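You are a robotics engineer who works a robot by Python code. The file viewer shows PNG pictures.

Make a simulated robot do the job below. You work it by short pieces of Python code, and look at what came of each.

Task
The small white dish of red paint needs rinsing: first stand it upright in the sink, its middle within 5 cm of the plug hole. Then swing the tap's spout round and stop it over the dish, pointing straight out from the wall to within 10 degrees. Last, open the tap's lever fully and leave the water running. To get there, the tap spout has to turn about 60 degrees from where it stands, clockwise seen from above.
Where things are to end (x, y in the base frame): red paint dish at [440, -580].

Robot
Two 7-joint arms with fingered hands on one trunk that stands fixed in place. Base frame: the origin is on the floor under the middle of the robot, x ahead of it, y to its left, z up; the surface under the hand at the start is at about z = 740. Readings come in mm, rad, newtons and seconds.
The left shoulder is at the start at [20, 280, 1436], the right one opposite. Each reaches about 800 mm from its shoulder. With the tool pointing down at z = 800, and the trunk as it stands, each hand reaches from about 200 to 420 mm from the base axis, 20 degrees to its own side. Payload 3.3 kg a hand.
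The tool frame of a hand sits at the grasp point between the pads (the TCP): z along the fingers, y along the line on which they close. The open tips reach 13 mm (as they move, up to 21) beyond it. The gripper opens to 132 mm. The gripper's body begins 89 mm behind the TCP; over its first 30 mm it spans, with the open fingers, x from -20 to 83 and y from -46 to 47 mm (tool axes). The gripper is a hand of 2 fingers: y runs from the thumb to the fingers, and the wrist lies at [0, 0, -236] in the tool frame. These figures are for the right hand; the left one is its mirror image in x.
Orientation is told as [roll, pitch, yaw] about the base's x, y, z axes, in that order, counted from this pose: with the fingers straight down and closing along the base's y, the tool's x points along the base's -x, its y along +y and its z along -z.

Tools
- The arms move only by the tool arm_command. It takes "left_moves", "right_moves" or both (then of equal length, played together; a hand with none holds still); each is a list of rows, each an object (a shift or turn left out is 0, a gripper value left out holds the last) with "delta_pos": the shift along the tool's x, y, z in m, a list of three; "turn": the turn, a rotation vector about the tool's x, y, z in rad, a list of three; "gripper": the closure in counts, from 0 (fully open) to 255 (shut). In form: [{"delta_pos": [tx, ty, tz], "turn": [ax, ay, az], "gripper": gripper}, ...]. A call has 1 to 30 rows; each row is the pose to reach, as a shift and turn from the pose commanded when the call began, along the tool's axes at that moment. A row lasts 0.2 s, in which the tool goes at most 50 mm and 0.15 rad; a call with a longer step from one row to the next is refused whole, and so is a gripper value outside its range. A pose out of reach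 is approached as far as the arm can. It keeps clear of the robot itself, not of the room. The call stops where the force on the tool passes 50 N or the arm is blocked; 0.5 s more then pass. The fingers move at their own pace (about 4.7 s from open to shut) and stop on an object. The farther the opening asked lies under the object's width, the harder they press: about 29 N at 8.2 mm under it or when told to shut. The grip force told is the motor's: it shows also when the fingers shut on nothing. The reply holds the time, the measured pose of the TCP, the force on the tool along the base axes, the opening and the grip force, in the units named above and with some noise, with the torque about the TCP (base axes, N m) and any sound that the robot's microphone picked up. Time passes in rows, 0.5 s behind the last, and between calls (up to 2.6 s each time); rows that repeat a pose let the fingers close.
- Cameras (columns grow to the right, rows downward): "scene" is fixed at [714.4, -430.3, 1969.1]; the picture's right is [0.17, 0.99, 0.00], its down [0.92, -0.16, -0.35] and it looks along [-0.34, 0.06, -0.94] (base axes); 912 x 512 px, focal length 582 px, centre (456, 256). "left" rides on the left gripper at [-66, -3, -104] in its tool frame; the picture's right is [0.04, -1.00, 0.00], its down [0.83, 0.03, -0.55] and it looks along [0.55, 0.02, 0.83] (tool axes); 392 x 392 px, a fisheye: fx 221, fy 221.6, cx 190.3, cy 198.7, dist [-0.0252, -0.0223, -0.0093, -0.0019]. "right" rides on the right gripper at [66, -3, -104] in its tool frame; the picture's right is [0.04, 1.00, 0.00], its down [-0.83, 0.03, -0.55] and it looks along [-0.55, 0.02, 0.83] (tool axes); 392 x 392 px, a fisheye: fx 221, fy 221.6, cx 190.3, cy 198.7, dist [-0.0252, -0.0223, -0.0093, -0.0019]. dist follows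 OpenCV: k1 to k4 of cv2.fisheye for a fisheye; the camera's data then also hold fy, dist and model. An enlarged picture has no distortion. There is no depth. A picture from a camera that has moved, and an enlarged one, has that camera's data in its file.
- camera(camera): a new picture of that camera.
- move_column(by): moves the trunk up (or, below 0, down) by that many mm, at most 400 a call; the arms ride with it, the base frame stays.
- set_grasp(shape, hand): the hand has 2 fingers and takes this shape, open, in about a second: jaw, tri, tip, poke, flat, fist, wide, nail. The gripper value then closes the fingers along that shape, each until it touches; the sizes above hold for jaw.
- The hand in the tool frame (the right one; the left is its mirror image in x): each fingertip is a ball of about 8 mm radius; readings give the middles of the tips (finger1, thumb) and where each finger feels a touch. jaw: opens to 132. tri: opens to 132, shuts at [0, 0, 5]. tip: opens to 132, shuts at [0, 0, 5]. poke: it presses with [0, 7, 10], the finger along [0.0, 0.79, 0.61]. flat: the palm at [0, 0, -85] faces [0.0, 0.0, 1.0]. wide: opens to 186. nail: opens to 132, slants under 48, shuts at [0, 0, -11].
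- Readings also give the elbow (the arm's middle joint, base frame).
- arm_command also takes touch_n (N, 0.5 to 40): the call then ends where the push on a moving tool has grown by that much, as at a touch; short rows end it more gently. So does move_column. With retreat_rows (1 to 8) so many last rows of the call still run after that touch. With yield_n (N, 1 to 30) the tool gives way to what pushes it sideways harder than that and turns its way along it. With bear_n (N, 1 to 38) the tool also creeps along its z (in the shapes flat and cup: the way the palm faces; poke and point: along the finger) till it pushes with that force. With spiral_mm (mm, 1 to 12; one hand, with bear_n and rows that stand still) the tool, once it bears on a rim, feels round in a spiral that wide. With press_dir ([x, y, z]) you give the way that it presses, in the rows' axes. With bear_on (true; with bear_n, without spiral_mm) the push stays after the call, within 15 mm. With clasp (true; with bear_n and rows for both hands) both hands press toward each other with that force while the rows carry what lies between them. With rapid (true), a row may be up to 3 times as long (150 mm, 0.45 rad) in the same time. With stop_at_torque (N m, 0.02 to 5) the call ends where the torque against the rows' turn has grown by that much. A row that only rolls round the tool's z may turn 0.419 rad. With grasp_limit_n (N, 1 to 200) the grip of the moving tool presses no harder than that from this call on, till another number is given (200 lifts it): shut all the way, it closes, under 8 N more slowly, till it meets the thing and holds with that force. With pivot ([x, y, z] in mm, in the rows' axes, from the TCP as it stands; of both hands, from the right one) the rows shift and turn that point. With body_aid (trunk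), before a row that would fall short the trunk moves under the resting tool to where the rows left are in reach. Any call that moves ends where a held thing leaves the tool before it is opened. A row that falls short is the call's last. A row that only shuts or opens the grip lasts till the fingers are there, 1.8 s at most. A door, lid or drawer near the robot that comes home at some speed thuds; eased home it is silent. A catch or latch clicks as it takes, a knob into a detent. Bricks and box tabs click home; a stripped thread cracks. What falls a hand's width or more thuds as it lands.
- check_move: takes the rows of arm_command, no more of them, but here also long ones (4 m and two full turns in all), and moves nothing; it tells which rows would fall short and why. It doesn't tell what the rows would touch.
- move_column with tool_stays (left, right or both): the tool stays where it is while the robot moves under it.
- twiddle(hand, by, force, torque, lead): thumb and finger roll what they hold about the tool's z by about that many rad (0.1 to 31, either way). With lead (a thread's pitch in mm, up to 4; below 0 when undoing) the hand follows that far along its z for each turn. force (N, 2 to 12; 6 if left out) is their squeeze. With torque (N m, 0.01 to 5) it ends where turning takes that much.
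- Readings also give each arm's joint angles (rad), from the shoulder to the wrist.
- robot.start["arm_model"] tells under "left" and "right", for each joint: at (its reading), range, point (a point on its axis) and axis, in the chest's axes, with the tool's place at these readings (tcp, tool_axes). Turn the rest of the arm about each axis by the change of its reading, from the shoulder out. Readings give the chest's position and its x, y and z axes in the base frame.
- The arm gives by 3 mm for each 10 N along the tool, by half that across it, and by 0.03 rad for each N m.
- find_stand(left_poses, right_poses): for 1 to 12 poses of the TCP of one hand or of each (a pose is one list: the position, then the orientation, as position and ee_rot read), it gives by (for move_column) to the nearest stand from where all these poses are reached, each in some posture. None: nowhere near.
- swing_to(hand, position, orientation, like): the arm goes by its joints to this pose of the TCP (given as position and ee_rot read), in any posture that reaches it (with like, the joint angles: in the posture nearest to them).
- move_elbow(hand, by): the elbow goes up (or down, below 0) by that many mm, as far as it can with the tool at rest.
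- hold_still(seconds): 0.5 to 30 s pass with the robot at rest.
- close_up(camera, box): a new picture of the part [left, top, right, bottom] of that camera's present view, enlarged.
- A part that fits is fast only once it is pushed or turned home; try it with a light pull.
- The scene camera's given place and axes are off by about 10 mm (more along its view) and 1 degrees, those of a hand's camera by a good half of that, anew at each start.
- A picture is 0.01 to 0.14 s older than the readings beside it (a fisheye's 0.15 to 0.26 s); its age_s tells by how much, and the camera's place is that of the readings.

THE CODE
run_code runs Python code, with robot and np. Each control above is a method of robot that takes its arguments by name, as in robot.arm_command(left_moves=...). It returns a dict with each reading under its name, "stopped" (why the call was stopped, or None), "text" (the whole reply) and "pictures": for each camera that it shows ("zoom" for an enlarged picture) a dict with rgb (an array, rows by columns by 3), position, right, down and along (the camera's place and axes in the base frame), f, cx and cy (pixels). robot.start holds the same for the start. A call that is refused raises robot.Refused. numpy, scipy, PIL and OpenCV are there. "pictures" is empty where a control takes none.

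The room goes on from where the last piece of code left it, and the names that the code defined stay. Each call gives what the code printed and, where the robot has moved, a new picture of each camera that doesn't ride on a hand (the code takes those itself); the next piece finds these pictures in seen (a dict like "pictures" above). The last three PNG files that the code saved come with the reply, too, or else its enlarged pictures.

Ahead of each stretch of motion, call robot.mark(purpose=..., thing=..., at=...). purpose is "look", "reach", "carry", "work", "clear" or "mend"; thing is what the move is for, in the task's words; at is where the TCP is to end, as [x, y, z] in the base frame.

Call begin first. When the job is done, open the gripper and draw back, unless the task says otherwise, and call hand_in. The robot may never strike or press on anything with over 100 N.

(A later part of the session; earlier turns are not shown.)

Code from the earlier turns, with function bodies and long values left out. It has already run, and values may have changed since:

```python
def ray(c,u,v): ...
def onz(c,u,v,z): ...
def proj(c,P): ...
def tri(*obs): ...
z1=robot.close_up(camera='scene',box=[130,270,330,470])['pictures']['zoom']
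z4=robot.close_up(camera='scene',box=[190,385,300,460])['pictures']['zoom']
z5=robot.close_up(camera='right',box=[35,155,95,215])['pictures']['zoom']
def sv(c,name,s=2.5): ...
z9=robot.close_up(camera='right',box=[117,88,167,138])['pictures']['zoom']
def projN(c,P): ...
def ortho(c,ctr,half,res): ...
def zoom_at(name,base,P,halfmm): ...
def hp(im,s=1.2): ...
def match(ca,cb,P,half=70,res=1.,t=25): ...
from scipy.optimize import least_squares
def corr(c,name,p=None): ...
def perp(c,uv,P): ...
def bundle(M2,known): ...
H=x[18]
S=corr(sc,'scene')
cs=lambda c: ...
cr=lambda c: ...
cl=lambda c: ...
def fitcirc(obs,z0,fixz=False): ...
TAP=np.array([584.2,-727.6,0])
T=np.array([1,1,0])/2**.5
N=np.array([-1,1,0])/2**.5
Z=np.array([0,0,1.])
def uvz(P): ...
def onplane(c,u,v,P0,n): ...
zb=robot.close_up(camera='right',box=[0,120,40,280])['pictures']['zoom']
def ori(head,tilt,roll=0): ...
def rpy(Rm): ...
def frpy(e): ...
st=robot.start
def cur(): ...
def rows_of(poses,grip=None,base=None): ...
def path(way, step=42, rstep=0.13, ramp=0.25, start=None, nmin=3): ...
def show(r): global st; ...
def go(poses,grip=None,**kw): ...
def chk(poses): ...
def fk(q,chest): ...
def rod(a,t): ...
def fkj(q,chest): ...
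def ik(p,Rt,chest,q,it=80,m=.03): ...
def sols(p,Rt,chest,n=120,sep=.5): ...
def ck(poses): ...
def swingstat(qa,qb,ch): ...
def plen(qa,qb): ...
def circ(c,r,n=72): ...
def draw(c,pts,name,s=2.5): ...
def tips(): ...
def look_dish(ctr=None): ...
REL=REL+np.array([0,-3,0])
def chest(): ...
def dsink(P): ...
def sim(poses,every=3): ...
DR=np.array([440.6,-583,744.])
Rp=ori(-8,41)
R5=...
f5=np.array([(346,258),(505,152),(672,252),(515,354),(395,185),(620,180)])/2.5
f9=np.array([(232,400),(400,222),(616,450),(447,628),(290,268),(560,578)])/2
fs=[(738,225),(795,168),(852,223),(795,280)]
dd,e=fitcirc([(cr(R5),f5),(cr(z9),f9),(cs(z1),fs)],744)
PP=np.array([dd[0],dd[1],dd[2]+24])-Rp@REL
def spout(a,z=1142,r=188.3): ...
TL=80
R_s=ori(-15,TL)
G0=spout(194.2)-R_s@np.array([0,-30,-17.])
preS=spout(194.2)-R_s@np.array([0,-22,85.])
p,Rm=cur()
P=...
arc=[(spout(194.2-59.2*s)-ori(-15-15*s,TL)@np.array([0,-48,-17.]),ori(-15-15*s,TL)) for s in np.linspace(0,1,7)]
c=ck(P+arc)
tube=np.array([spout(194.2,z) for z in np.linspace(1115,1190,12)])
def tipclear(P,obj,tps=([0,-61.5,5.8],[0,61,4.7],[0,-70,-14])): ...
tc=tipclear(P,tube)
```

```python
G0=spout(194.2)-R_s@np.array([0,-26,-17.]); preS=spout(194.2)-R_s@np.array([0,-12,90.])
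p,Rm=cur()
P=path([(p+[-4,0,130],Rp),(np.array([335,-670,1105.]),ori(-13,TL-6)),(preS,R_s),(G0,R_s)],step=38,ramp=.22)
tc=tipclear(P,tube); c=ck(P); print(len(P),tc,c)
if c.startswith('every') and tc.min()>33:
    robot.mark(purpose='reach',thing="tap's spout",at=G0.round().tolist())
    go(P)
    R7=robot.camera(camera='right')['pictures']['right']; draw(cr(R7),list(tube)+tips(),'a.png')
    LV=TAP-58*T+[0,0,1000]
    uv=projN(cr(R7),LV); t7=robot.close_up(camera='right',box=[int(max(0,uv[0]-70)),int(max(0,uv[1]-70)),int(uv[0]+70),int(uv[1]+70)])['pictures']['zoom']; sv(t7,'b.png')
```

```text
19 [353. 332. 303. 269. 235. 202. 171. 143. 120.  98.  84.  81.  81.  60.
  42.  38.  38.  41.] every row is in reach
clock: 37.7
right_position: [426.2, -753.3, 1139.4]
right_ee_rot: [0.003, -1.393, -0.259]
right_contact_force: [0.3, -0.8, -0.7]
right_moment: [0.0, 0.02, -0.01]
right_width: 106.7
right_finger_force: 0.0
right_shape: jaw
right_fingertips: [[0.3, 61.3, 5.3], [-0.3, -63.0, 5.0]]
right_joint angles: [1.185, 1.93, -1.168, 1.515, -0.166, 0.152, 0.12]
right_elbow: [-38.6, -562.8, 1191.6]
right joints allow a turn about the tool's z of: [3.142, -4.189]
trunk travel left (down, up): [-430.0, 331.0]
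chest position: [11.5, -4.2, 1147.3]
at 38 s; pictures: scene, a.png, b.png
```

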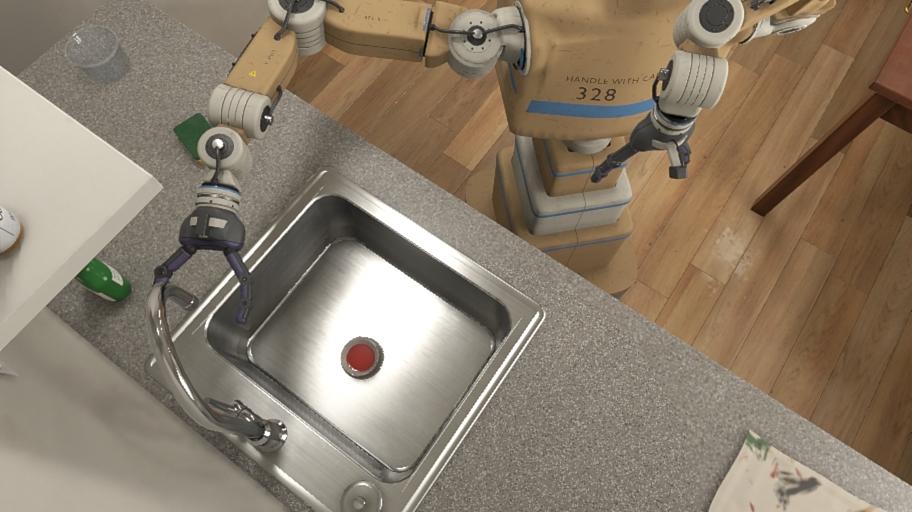

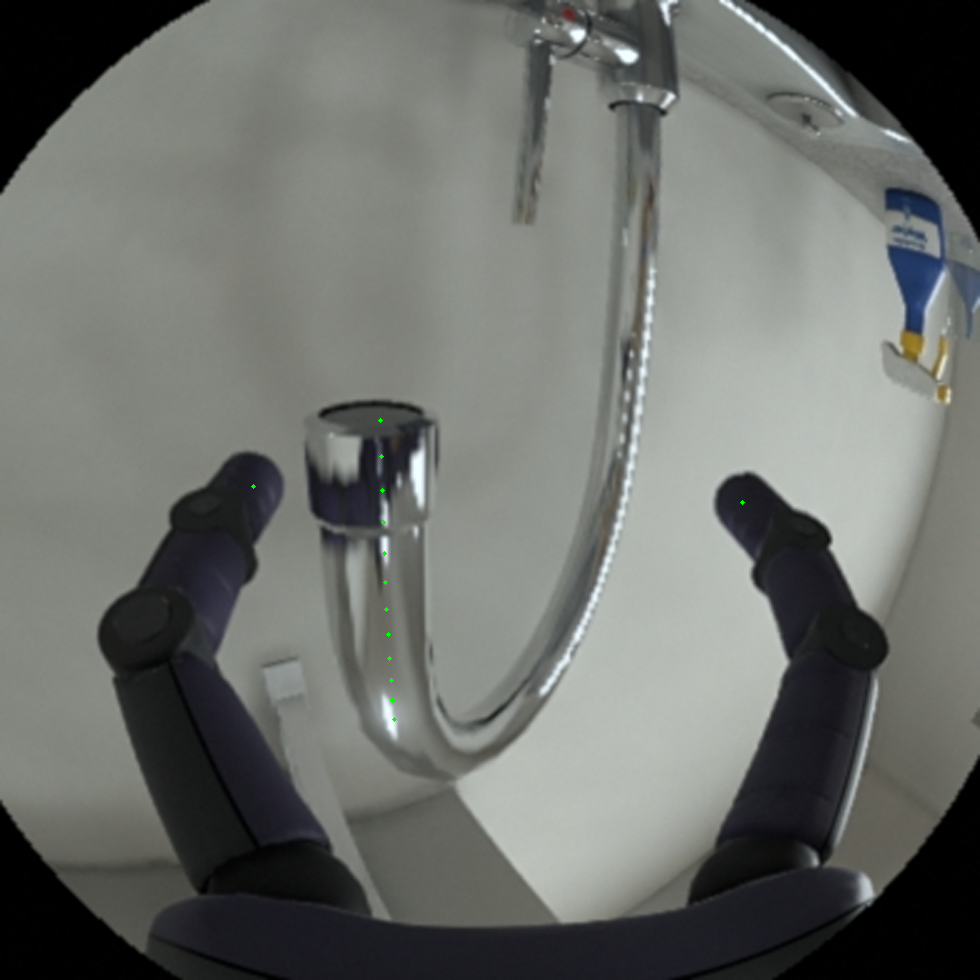

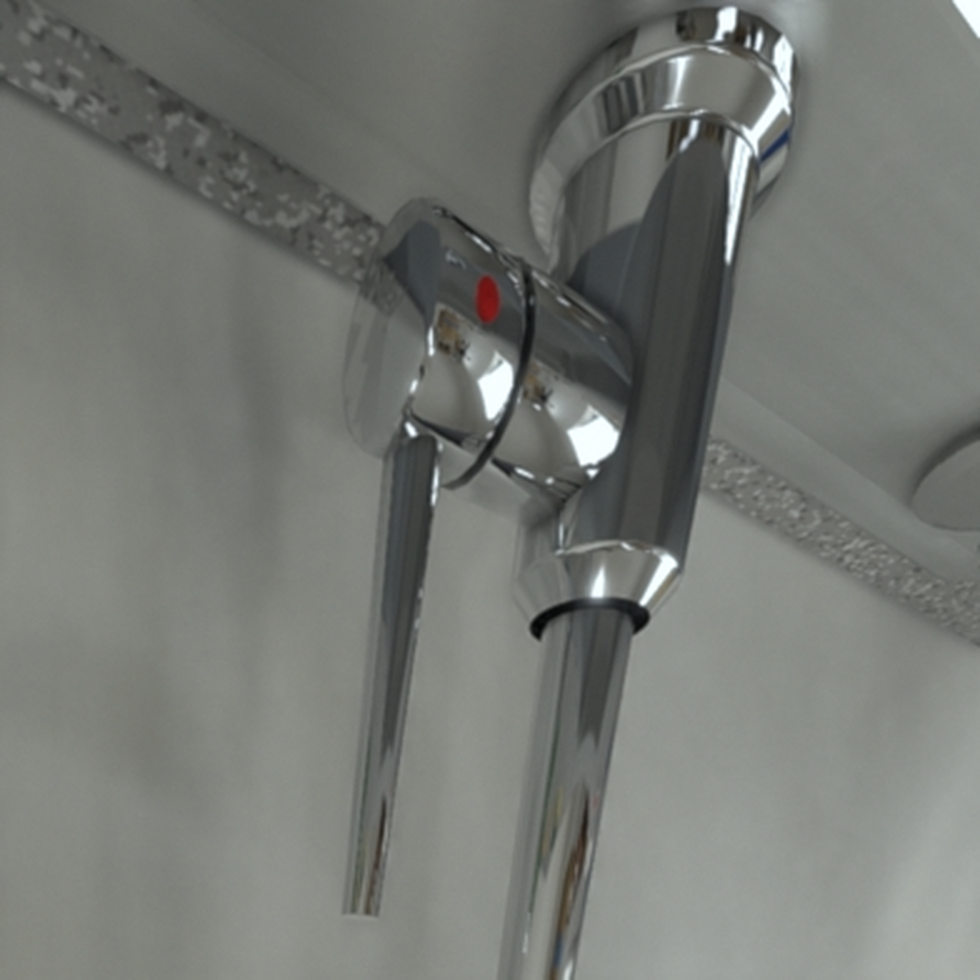

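```python
n=22; tt=np.linspace(0,1,1001); v=np.minimum(1,np.minimum(tt/.3,(1-tt)/.35)); ss=np.cumsum(v); ss/=ss[-1]
Ls=np.interp(np.arange(1,n+1)/n,tt,ss)*(22+194.5)
P=[]
for l in Ls:
    s=max(0,(l-22)/194.5); Rr=ori(-15-15*s,TL); P.append((spout(194.2-59.2*s)-Rr@np.array([0,-26-min(l,22),-17.]),Rr))
c=ck(P); print(c)
if c.startswith('every'):
    robot.mark(purpose='work',thing="tap's spout",at=P[-1][0].round().tolist())
    go(P)
    tube2=np.array([spout(135,z) for z in np.linspace(1115,1170,8)])
    R8=robot.camera(camera='right')['pictures']['right']; draw(cr(R8),list(tube2)+tips(),'a.png')
    arch=[spout(135,1166+94*np.sin(a),94+94*np.cos(a)) for a in np.linspace(0,np.pi,16)]
    z11=robot.close_up(camera='scene',box=[180,290,400,460])['pictures']['zoom']; draw(cs(z11),list(tube2)+arch,'b.png',1.5)
```

```text
every row is in reach
clock: 43.1
right_position: [490.1, -561.1, 1138.9]
right_ee_rot: [-0.02, -1.397, -0.507]
right_contact_force: [-0.3, -0.8, 0.3]
right_moment: [-0.01, 0.0, 0.0]
right_width: 106.7
right_finger_force: 0.0
right_shape: jaw
right_fingertips: [[0.3, 61.3, 5.3], [0.1, -62.0, 4.1]]
right_touch: [-, [0.5, -53.7, -17.2]]
right_joint angles: [1.257, 1.44, -0.759, 2.166, -1.185, -1.031, 0.775]
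right_elbow: [91.4, -566.6, 1148.7]
right joints allow a turn about the tool's z of: [2.269, -3.665]
trunk travel left (down, up): [-430.0, 331.0]
chest position: [11.7, -3.0, 1147.2]
at 43 s; pictures: scene, a.png, b.png
```

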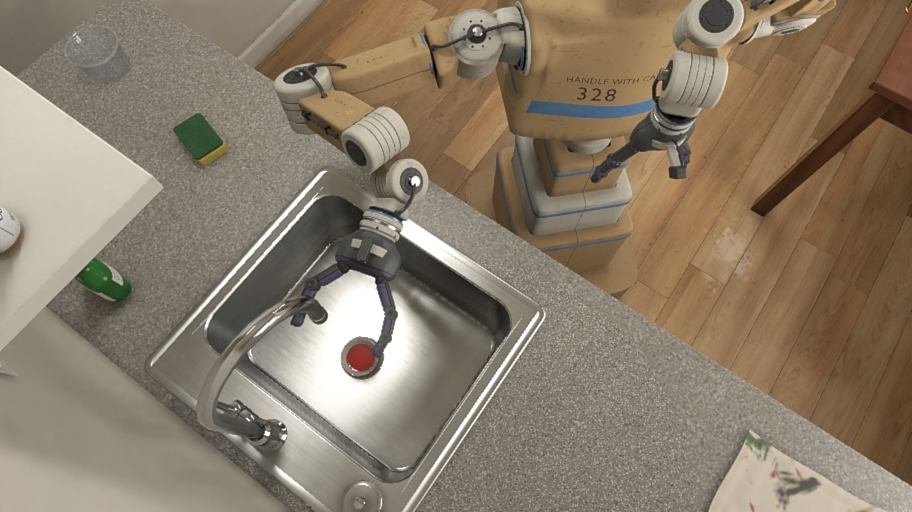

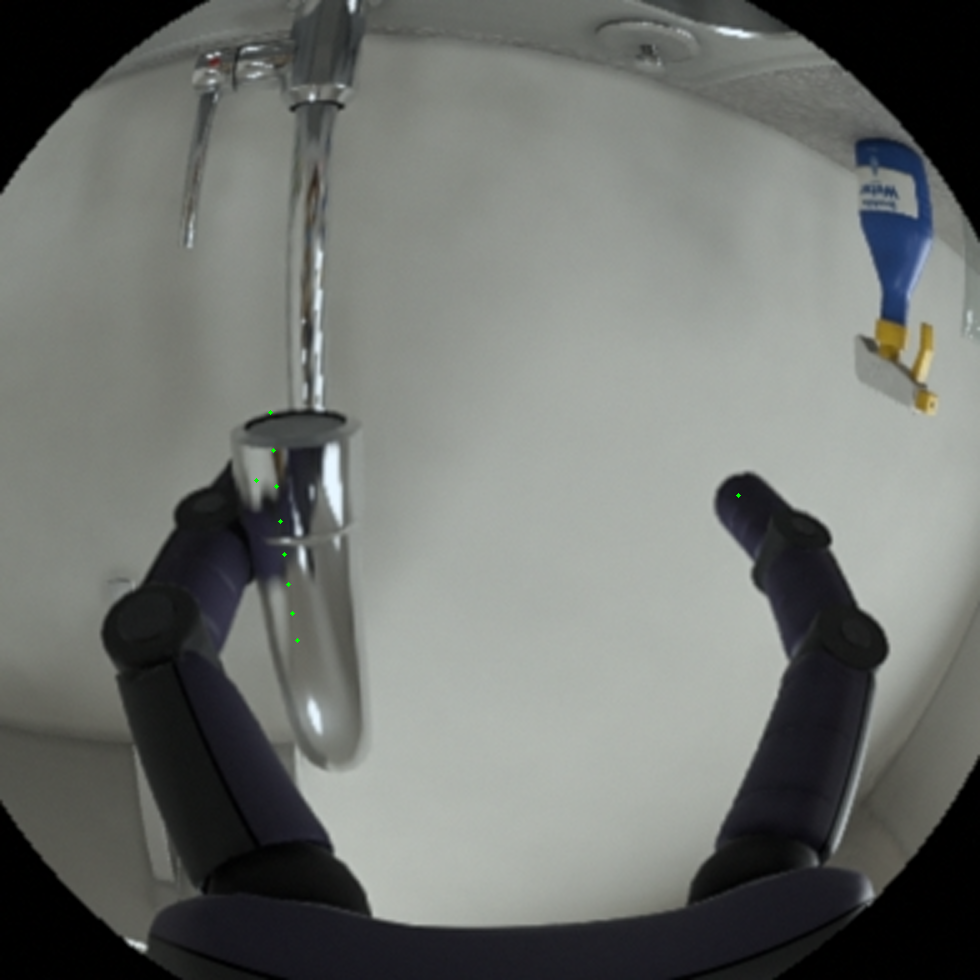

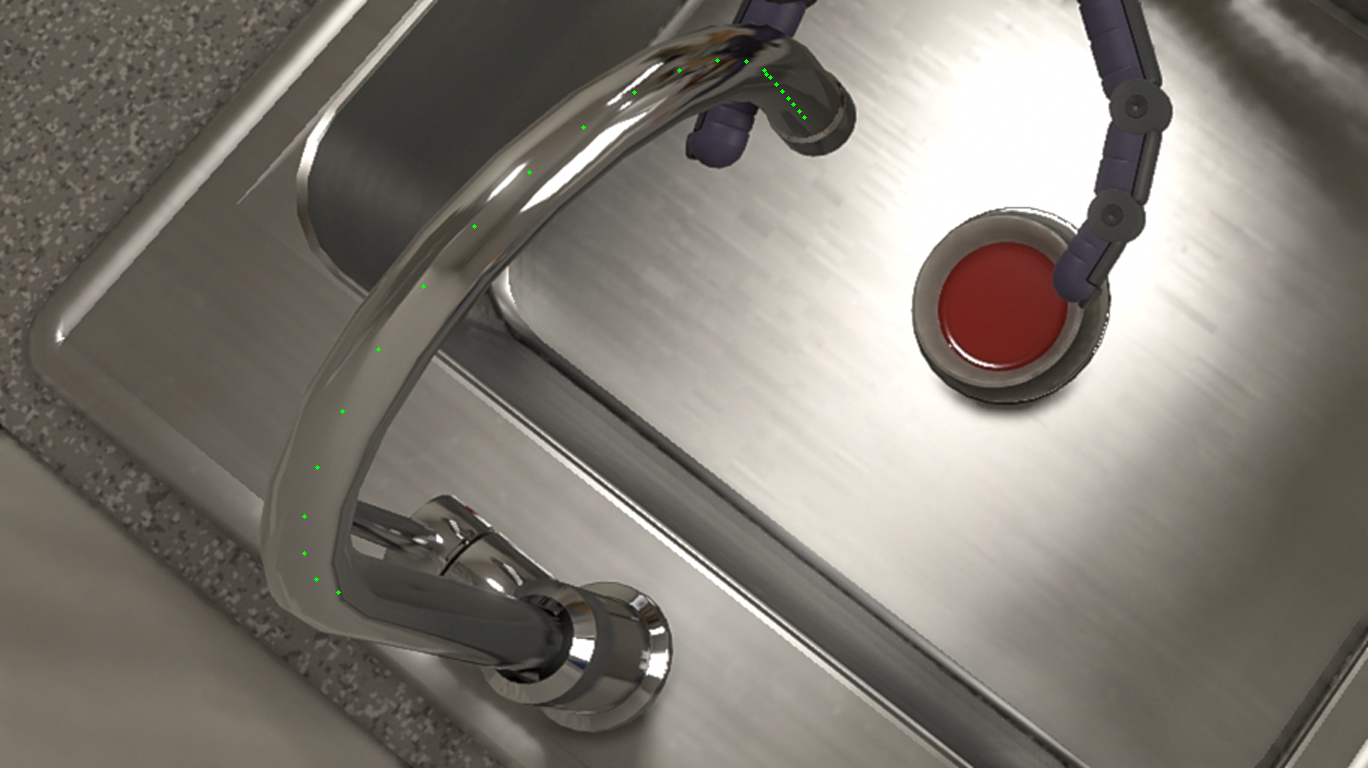

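```python
tp,e=tri((cr(R8),297/2.5,428/2.5),(cs(z11),817/1.5,117/1.5)); print(tp,e,np.degrees(np.arctan2(*(tp-TAP)[1::-1])))
uv=projN(cr(R8),LV); t8=robot.close_up(camera='right',box=[int(max(0,uv[0]-50)),int(max(0,uv[1]-50)),int(uv[0]+65),int(uv[1]+65)])['pictures']['zoom']
LT,e=tri((cs(z4),293/1.5,160/1.5),(cr(z5),130/2.5,613/2.5),(cr(t7),360/2.5,914/2.5),(cr(R8),187/2.5,246/2.5)); print(uvz(LT),e)
RD,e=tri((cs(z4),663/1.5,185/1.5),(cr(z5),539/2.5,337/2.5),(cr(t7),487/2.5,299/2.5)); print(uvz(RD),e)
draw(cr(t8),[LT,RD],'a.png')
def W(u,v,z): return TAP+u*T+v*N+z*Z
R_l=ori(-35,85); GL=W(-64,0.5,1054)-R_l@np.array([0,0,3.5])
p,Rm=cur()
P=path([(p-22*T+[0,0,-8],Rm),(p-30*T+[0,0,-85],ori(-30,83)),(GL-R_l[:,2]*140,R_l),(GL,R_l)],step=28,ramp=.25)
sim(P,2); print(len(P),ck(P+[(GL-45*T-[0,0,12],R_l)]))
tube2=np.array([[tp[0],tp[1],z] for z in np.linspace(1113,1180,8)])
print(tipclear([(p,Rm)]+P,tube2,[[0,-63,5],[0,-70,-14]])); print(tipclear(P,tube2,[[0,61,5],[0,70,-14],[0,72,-45],[0,50,-20],[0,35,5]]))
print(tipclear(P,tube2,[[0,0,-z] for z in range(100,260,20)]))
```

```text
[ 452.997 -589.572 1118.153] [0.6, 0.6] 133.5477380702296
[ -65.66    -0.669 1067.708] [0.9, 1.6, 2.0, 0.7]
[-57.824  16.612 963.57 ] [0.5, 1.0, 0.8]
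0 [ 488. -564. 1137.] [ 1.3   1.4  -0.74  2.14 -1.34 -0.99  0.84] 0.0 elb [ 102. -568. 1127.] J5 [ 240. -465. 1228.] clear 211
2 [ 475. -576. 1115.] [ 1.16  1.58 -0.8   2.2  -0.98 -0.99  0.69] 0.2 elb [  57. -575. 1134.] J5 [ 223. -482. 1197.] clear 218
4 [ 465. -592. 1067.] [ 0.94  1.75 -1.1   2.22 -0.05 -1.02  0.19] 0.1 elb [  19. -575. 1150.] J5 [ 203. -506. 1113.] clear 181
6 [ 443. -641. 1061.] [ 0.87  1.85 -1.22  2.15  0.23 -0.9   0.09] 0.0 elb [  -4. -571. 1167.] J5 [ 179. -537. 1095.] clear 172
8 [ 454. -693. 1062.] [ 0.88  1.82 -1.21  1.95  0.19 -0.76  0.14] 0.0 elb [   2. -572. 1162.] J5 [ 190. -572. 1095.] clear 181
10 [ 490. -735. 1059.] [ 0.89  1.68 -1.14  1.69  0.11 -0.63  0.12] 0.0 elb [  34. -576. 1137.] J5 [ 227. -601. 1090.] clear 187
12 [ 524. -762. 1056.] [ 0.93  1.53 -1.09  1.45  0.05 -0.52  0.05] 0.0 elb [  69. -574. 1113.] J5 [ 261. -620. 1083.] clear 183
14 [ 536. -771. 1054.] [ 0.95  1.48 -1.07  1.36  0.04 -0.47  0.01] 0.1 elb [  82. -572. 1105.] J5 [ 273. -626. 1081.] clear 181
15 every row is in reach
[ 27.  30.  37.  44.  54.  77. 102. 126. 149. 169. 186. 202. 218. 230.
 237.]
[ 69.  60.  59.  60.  59.  50.  47.  47.  51.  67.  89. 111. 128. 138.]
[ 90.  89.  89.  90.  94.  97. 102. 103. 103. 104. 107. 109. 110. 110.]
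at 43 s; pictures: scene, a.png
```

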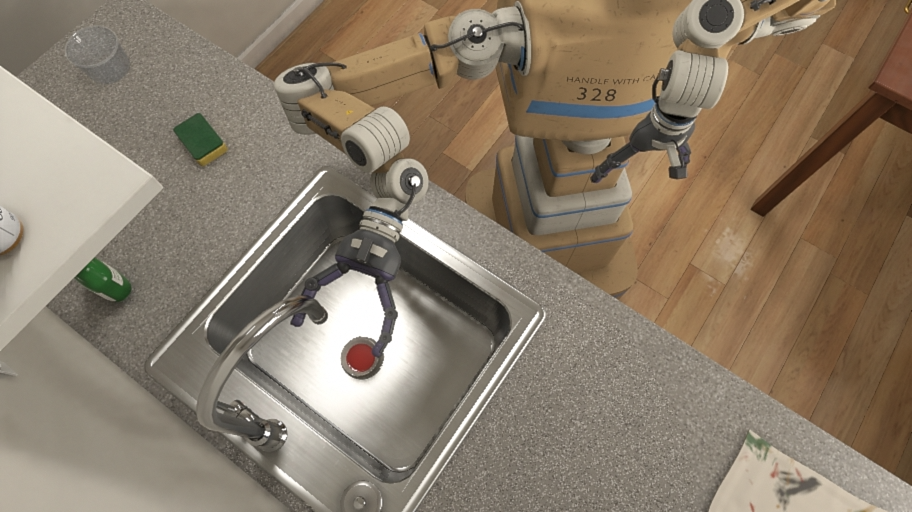

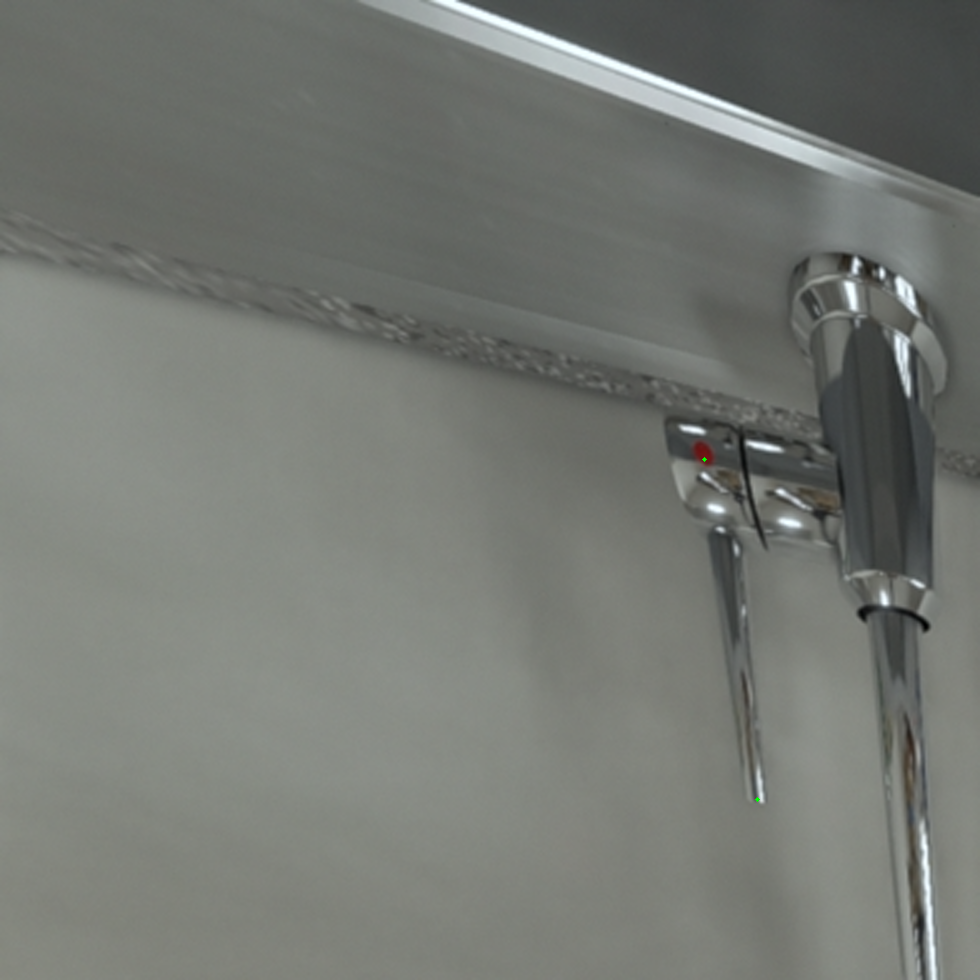

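```python
ROD=W(-64.4,-.3,1054); GL=ROD-R_l@np.array([0,-.5,3.5])
p,Rm=cur()
P=path([(p-24*T+[0,0,-8],Rm),(p-30*T+[0,0,-92],ori(-30,83)),(GL-R_l[:,2]*140-[0,0,6],R_l),(GL,R_l)],step=23,ramp=.3)
c=ck(P); print(len(P),c); print([round(uvz(a)[1]) for a,_ in P])
if c.startswith('every'):
    robot.mark(purpose='reach',thing="tap's lever",at=GL.round().tolist())
    go(P,grip=[48,48,48]+[196]*(len(P)-3))
    rod=[W(-65.5+7.3*s,-.3,1068.5-87*s) for s in np.linspace(0,1,7)]
    def look_lever(pts):
        Rr=robot.camera(camera='right')['pictures']['right']; draw(cr(Rr),list(pts)+tips(),'a.png')
        zs=robot.close_up(camera='scene',box=[160,360,320,460])['pictures']['zoom']; draw(cs(zs),list(pts)+tips(),'b.png',1.5); return Rr,zs
    R9,z12=look_lever(rod)
```

```text
20 every row is in reach
[184, 184, 184, 184, 184, 184, 180, 173, 165, 154, 136, 115, 93, 70, 50, 33, 20, 11, 5, 3]
clock: 48.2
right_position: [533.1, -770.7, 1053.9]
right_ee_rot: [0.027, -1.48, -0.64]
right_contact_force: [-1.1, -0.4, -0.2]
right_moment: [-0.01, -0.02, 0.0]
right_width: 29.8
right_finger_force: 0.0
right_shape: jaw
right_fingertips: [[-0.4, 23.5, 5.3], [0.2, -23.7, 5.4]]
right_joint angles: [0.909, 1.463, -1.049, 1.342, 0.106, -0.473, 0.014]
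right_elbow: [84.2, -570.1, 1123.2]
right joints allow a turn about the tool's z of: [6.283, -2.967]
trunk travel left (down, up): [-430.0, 331.0]
chest position: [11.8, -3.5, 1147.2]
at 48 s; pictures: scene, a.png, b.png
```

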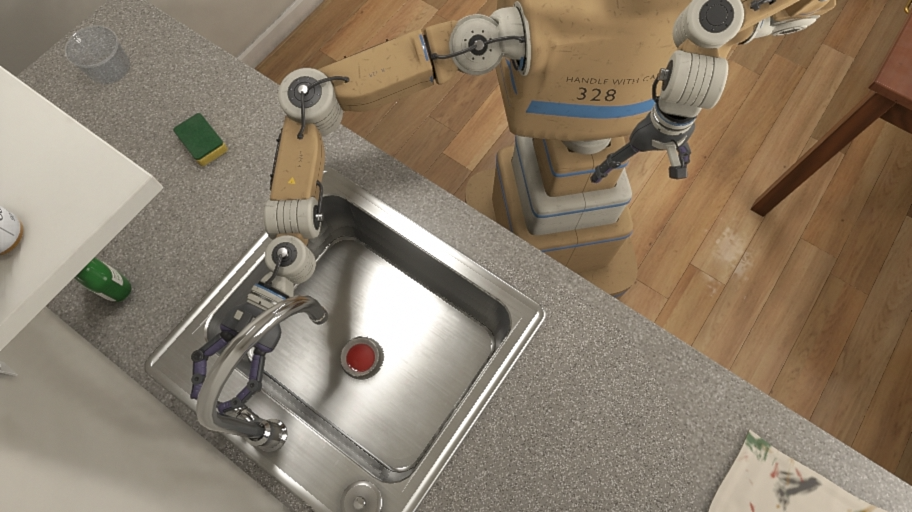

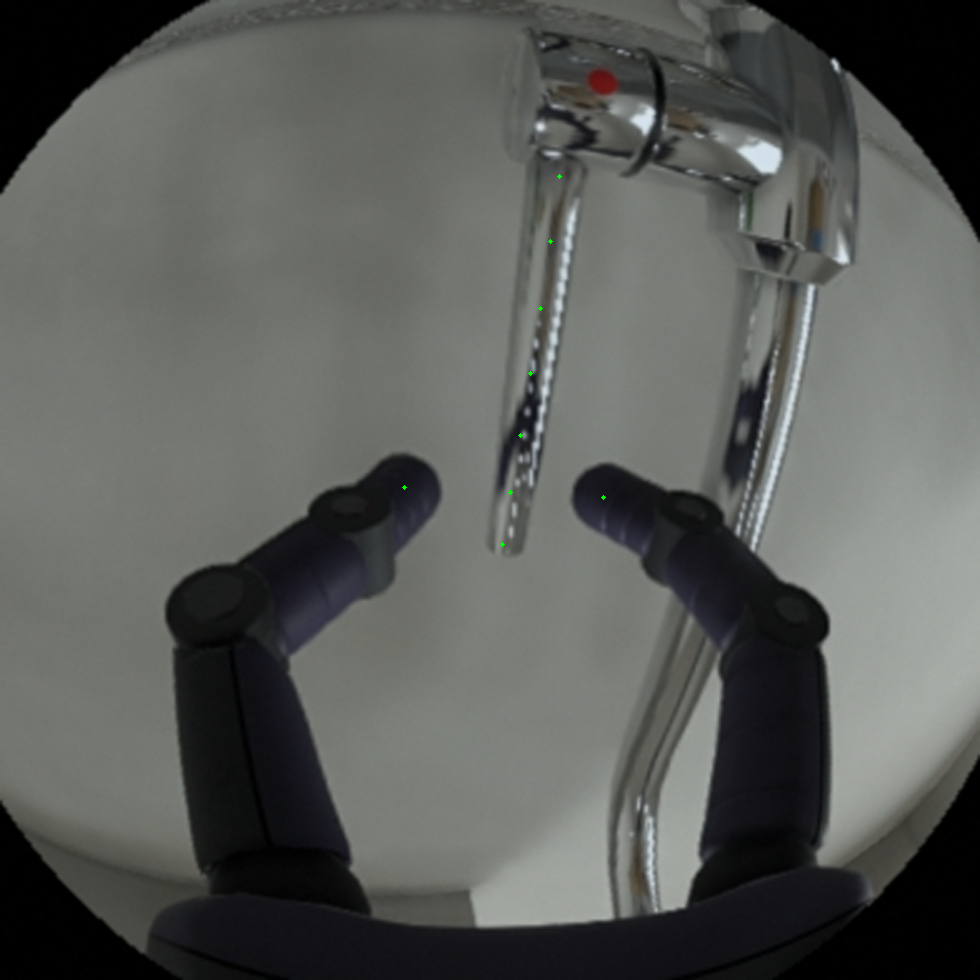

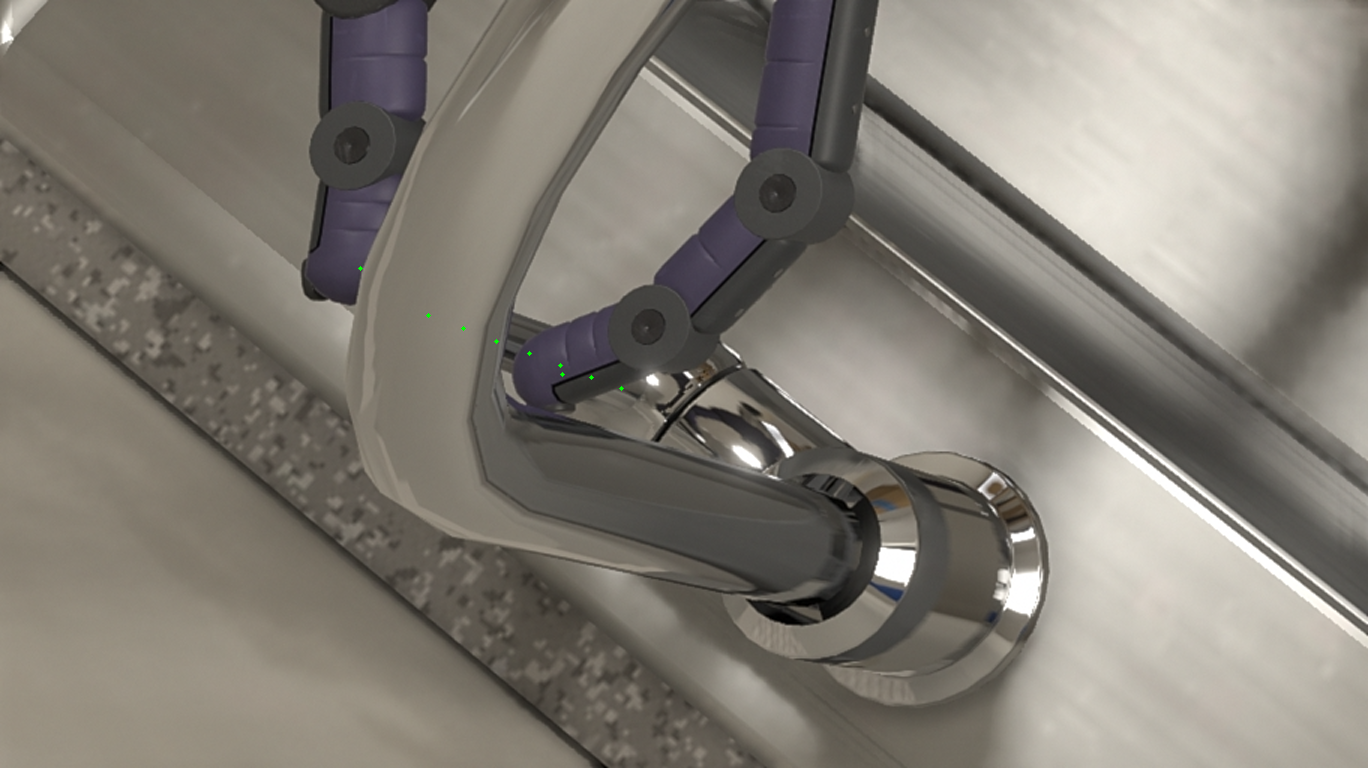

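```python
t9=robot.close_up(camera='right',box=[150,150,260,260])['pictures']['zoom']; sv(t9,'a.png')
LT,e=tri((cs(z4),293/1.5,160/1.5),(cr(z5),130/2.5,613/2.5),(cr(t7),360/2.5,914/2.5),(cr(t8),756/2.5,803/2.5),(cr(R9),506/2.5,549/2.5)); print(uvz(LT),e)
RD,e=tri((cs(z4),663/1.5,185/1.5),(cr(z5),539/2.5,337/2.5),(cr(t7),487/2.5,299/2.5),(cr(t8),703/2.5,453/2.5),(cr(R9),602/2.5,82/2.5)); print(uvz(RD),e)
p,Rm=cur(); print('rod in tool',Rm.T@(LT+1.2*T-14.5*Z-p))
# depth from the known dot-to-top offset in this one picture
D=(RD-LT); s=least_squares(lambda x:np.concatenate([perp(cr(R9),(506/2.5,549/2.5),x),perp(cr(R9),(602/2.5,82/2.5),x+D)]),LT); print(Rm.T@(s.x+1.2*T-14.5*Z-p),s.fun)
# from the scene camera alone
tz=np.mean(tips(),0)[2]; a=onz(cs(z12),346/1.5,268/1.5,tz); b=onz(cs(z12),551/1.5,372/1.5,tz); r_=onz(cs(z4),293/1.5,160/1.5,LT[2])+1.2*T
print('scene: rod minus tips mid',Rm.T@(np.array([*r_[:2],tz])-(a+b)/2))
```

```text
[ -65.587    0.121 1068.427] [0.3, 1.6, 2.6, 1.0, 1.4]
[-57.548  16.752 962.996] [0.8, 1.4, 0.3, 0.9, 1.2]
rod in tool [-0.553  1.241  5.809]
[-0.633  2.191  4.514] [ 0.007 -0.002 -0.011  0.003 -0.003  0.012]
scene: rod minus tips mid [ 0.051  3.48  -0.466]
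at 48 s; pictures: a.png
```

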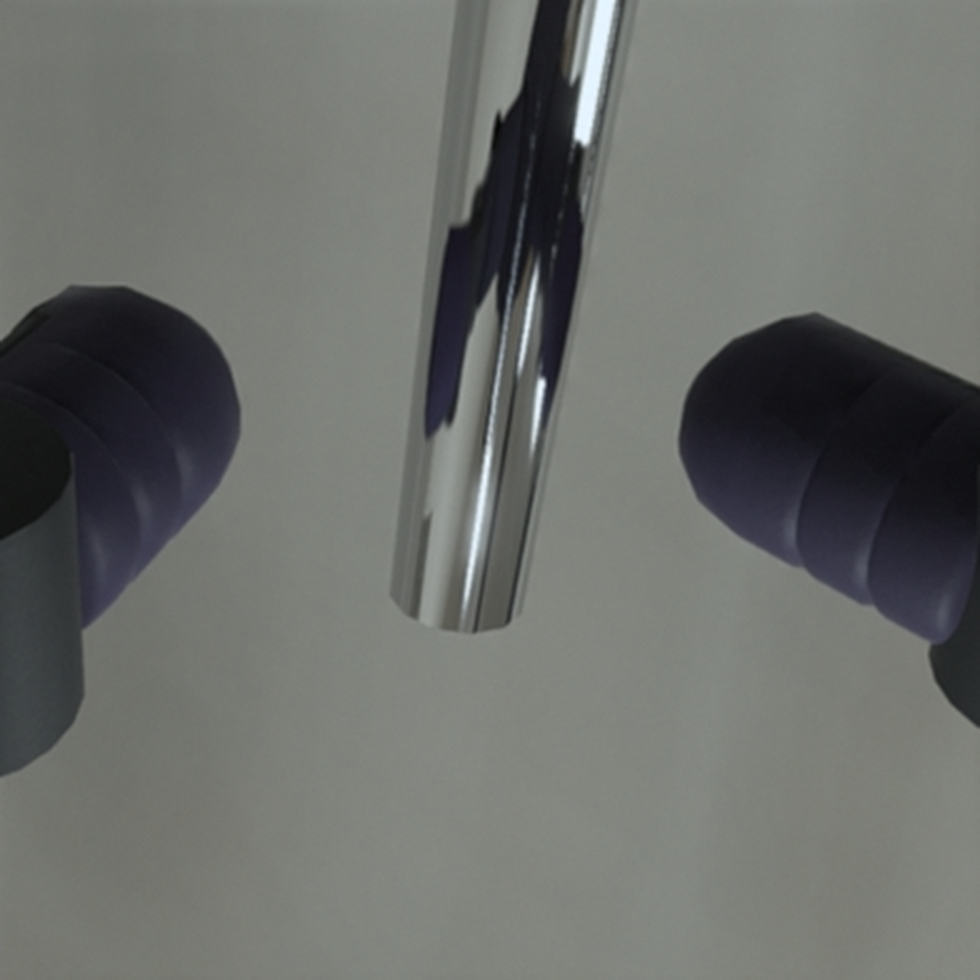

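```python
show(robot.arm_command(right_moves=[{'delta_pos':[.002,.002,.002],'gripper':255}]*5,grasp_limit_n=10))
p,Rm=cur(); PL0=p.copy(); RL0=Rm.copy()
h0=robot.close_up(camera='right',box=[130,5,370,245])['pictures']['zoom']
robot.mark(purpose='work',thing="tap's lever",at=(p-6*T+5*N).round().tolist())
go([(p+s*(-6*T+5*N),Rm) for s in(.25,.5,.75,1)],touch_n=8)
h1=robot.close_up(camera='right',box=[130,5,370,245])['pictures']['zoom']
draw(cr(h0),rod+[RD],'a.png'); draw(cr(h1),rod+[RD],'b.png')
F=np.array(st['right_contact_force']); print('F u,v,z',F@T,F@N,F[2],'moved',uvz(cur()[0])-uvz(PL0))
```

```text
clock: 49.7
right_position: [537.4, -769.7, 1052.1]
right_ee_rot: [0.032, -1.48, -0.647]
right_contact_force: [0.9, -0.6, 0.7]
right_mean force: [0.19, -0.35, 0.35]
right_moment: [0.01, 0.04, -0.02]
right_width: 6.5
right_finger_force: 9.9
right_shape: jaw
right_fingertips: [[0.1, 11.6, 5.2], [0.2, -12.3, 5.3]]
right_touch: [[-0.2, 5.7, 2.9], [0.2, -5.5, 4.4]]
right_joint angles: [0.911, 1.447, -1.047, 1.325, 0.108, -0.469, 0.005]
right_elbow: [84.2, -569.1, 1120.5]
right joints allow a turn about the tool's z of: [6.283, -2.967]
trunk travel left (down, up): [-430.0, 331.0]
chest position: [11.7, -3.4, 1147.9]
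clock: 50.7
right_position: [533.9, -769.7, 1051.1]
right_ee_rot: [0.033, -1.481, -0.648]
right_contact_force: [7.0, -0.4, 1.4]
right_moment: [0.0, -0.05, -0.02]
right_width: 6.4
right_finger_force: 9.8
right_shape: jaw
right_fingertips: [[0.0, 11.4, 6.6], [0.4, -9.9, 3.7]]
right_touch: [[-0.6, 6.4, 5.5], [0.5, -4.3, 4.0]]
right_joint angles: [0.897, 1.47, -1.052, 1.349, 0.12, -0.471, 0.021]
right_elbow: [79.2, -564.9, 1121.6]
right joints allow a turn about the tool's z of: [2.967, -2.967]
trunk travel left (down, up): [-430.0, 331.0]
chest position: [14.2, -4.6, 1147.8]
F u,v,z 4.6669047558312124 -5.232590180780451 1.4 moved [-2.475  2.475 -1.   ]
at 51 s; pictures: scene, a.png, b.png
```

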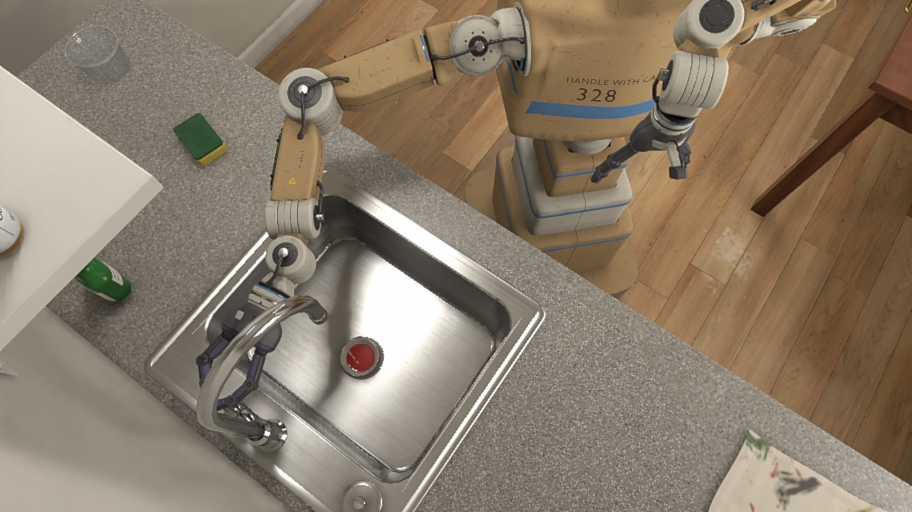

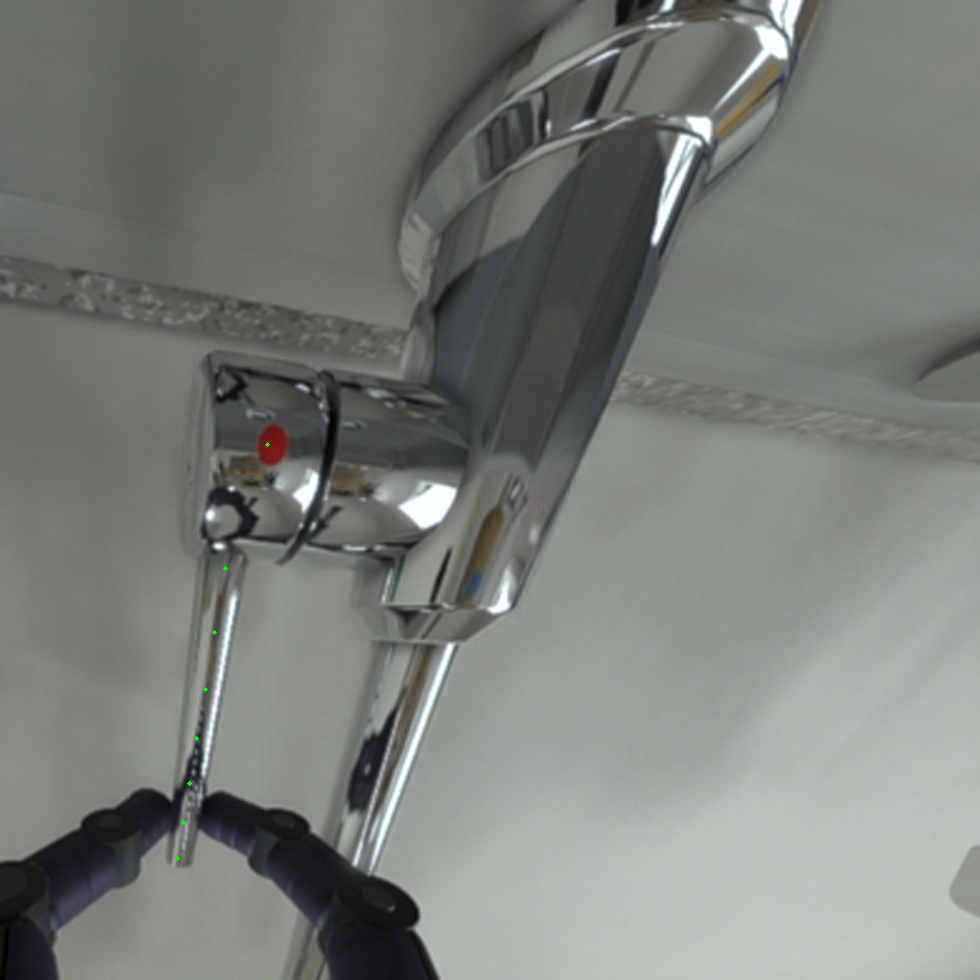

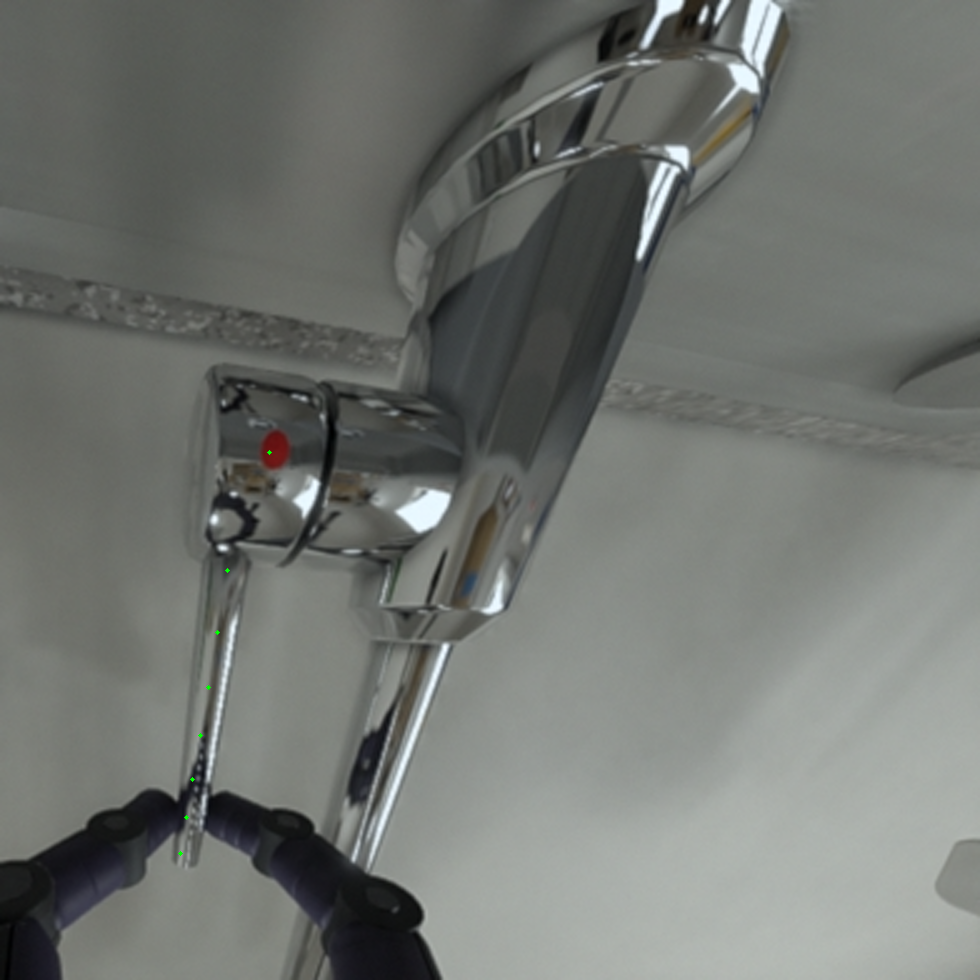

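```python
PIN0=PL0+RL0@np.array([0,0,4.]); u0,v0,z0=uvz(PIN0); rad=z0-963.5; print(u0,v0,rad)
def lever(a): a=np.radians(a); return PL0+N*rad*np.sin(a)+Z*rad*(np.cos(a)-1)
base=(PL0-6*T+5*N,RL0)
P=[(lever(a),RL0) for a in np.linspace(4.5,88,30)]
sim(P,6); rows=rows_of(P,base=base); c=robot.check_move(right_moves=rows)['text']; print(c)
if c.startswith('every'):
    robot.mark(purpose='work',thing="tap's lever",at=lever(60).round().tolist())
    show(robot.arm_command(right_moves=rows,touch_n=7,grasp_limit_n=16))
    def lev_state():
        p,Rm=cur(); u,v,z=uvz(p+Rm@np.array([0,0,4.])); a=np.degrees(np.arctan2(v-v0,z-963.5)); F=np.array(st['right_contact_force'])
        print('angle',a,'r',np.hypot(v-v0,z-963.5),'u',u,'F u,v,z',F@T,F@N,F[2]); return a
    def rodat(a): a=np.radians(a); return [W(-65.5+7.3*s,(105-87*s)*np.sin(a),963.5+(105-87*s)*np.cos(a)) for s in np.linspace(0,1,7)]
    a1=lev_state(); look_lever(rodat(a1));
```

```text
-62.18576570763965 -0.6023567128226586 88.23749918178419
Traceback (most recent call last):
  File "code33", line 6, in <module>
    sim(P,6); rows=rows_of(P,base=base); c=robot.check_move(right_moves=rows)['text']; print(c)
    ~~~^^^^^
  File "code22", line 8, in sim
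    q=np.array(st['right_joint angles']); c=chest()
                                            ~~~~~^^
  File "code22", line 3, in chest
    q=np.array(st['right_joint angles']); return np.array(st['right_position'])-fkj(q,np.zeros(3))[0][-1]
                                                                                ~~~^^^^^^^^^^^^^^^
  File "code10", line 10, in fkj
    pts.append(Rm@AP[i]+t); ax.append(Rm@AA[i]); Ri=rod(AA[i],q[i]-AT[i]); t=t+Rm@(AP[i]-Ri@AP[i]); Rm=Rm@Ri
                                                    ~~~^^^^^^^^^^^^^^^^^^
TypeError: 'list' object is not callable
at 51 s; pictures: none, as the robot has not moved
```

```python
def rod(a,t):
    K=np.array([[0,-a[2],a[1]],[a[2],0,-a[0]],[-a[1],a[0],0]]); return np.eye(3)+np.sin(t)*K+(1-np.cos(t))*K@K
def lev_state():
    p,Rm=cur(); u,v,z=uvz(p+Rm@np.array([0,0,4.])); a=np.degrees(np.arctan2(v-v0,z-963.5)); F=np.array(st['right_contact_force'])
    print('angle',a,'r',np.hypot(v-v0,z-963.5),'u',u,'F u,v,z',F@T,F@N,F[2]); return a
def rodat(a): a=np.radians(a); return [W(-65.5+7.3*s,(105-87*s)*np.sin(a),963.5+(105-87*s)*np.cos(a)) for s in np.linspace(0,1,7)]
sim(P,6); rows=rows_of(P,base=base); c=robot.check_move(right_moves=rows)['text']; print(c)
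if c.startswith('every'):
    robot.mark(purpose='work',thing="tap's lever",at=lever(60).round().tolist())
    show(robot.arm_command(right_moves=rows,touch_n=7,grasp_limit_n=16))
    a1=lev_state(); R10,z13=look_lever(rodat(a1))
```

```text
0 [ 533. -765. 1052.] [ 0.93  1.49 -1.03  1.39  0.02 -0.5   0.02] 0.0 elb [  78. -571. 1102.] J5 [ 270. -621. 1079.] clear 178
6 [ 514. -747. 1046.] [ 0.87  1.57 -1.07  1.54  0.08 -0.58  0.07] 0.1 elb [  58. -574. 1113.] J5 [ 252. -608. 1075.] clear 177
12 [ 498. -730. 1032.] [ 0.82  1.62 -1.13  1.65  0.18 -0.65  0.09] 0.1 elb [  46. -575. 1121.] J5 [ 236. -597. 1063.] clear 166
18 [ 485. -718. 1013.] [ 0.77  1.64 -1.19  1.72  0.31 -0.69  0.07] 0.1 elb [  41. -575. 1123.] J5 [ 223. -588. 1042.] clear 143
24 [ 478. -710.  989.] [ 0.72  1.63 -1.25  1.74  0.45 -0.72  0.03] 0.1 elb [  43. -575. 1118.] J5 [ 215. -582. 1016.] clear 115
29 [ 475. -707.  967.] [ 0.68  1.59 -1.29  1.71  0.54 -0.72 -0.  ] 0.0 elb [  49. -574. 1108.] J5 [ 212. -579.  993.] clear 94
every row is in reach
right fingertips at the last pose, as now bent (base frame): [[488.0, -700.0, 965.0], [474.0, -719.0, 966.0]]
clock: 57.9
right_position: [486.7, -717.7, 1015.2]
right_ee_rot: [0.033, -1.479, -0.647]
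right_contact_force: [-0.2, -0.3, 0.0]
right_moment: [0.01, 0.04, -0.02]
right_width: 0.1
right_finger_force: 8.7
right_shape: jaw
right_fingertips: [[0.1, 7.0, 4.3], [-0.1, -7.9, 5.2]]
right_joint angles: [0.723, 1.607, -1.189, 1.682, 0.414, -0.688, 0.04]
right_elbow: [42.5, -573.2, 1140.8]
right joints allow a turn about the tool's z of: [2.967, -2.967]
trunk travel left (down, up): [-429.0, 331.0]
chest position: [11.5, -2.8, 1149.0]
stopped in row 19 (right hand): the held thing left the tool; the commanded pose is now the measured one
angle 54.744661410772096 r 88.9321507566359 u -61.26263537117185 F u,v,z -0.35355339059327373 -0.07071067811865472 0.0
at 59 s; pictures: scene, a.png, b.png
```

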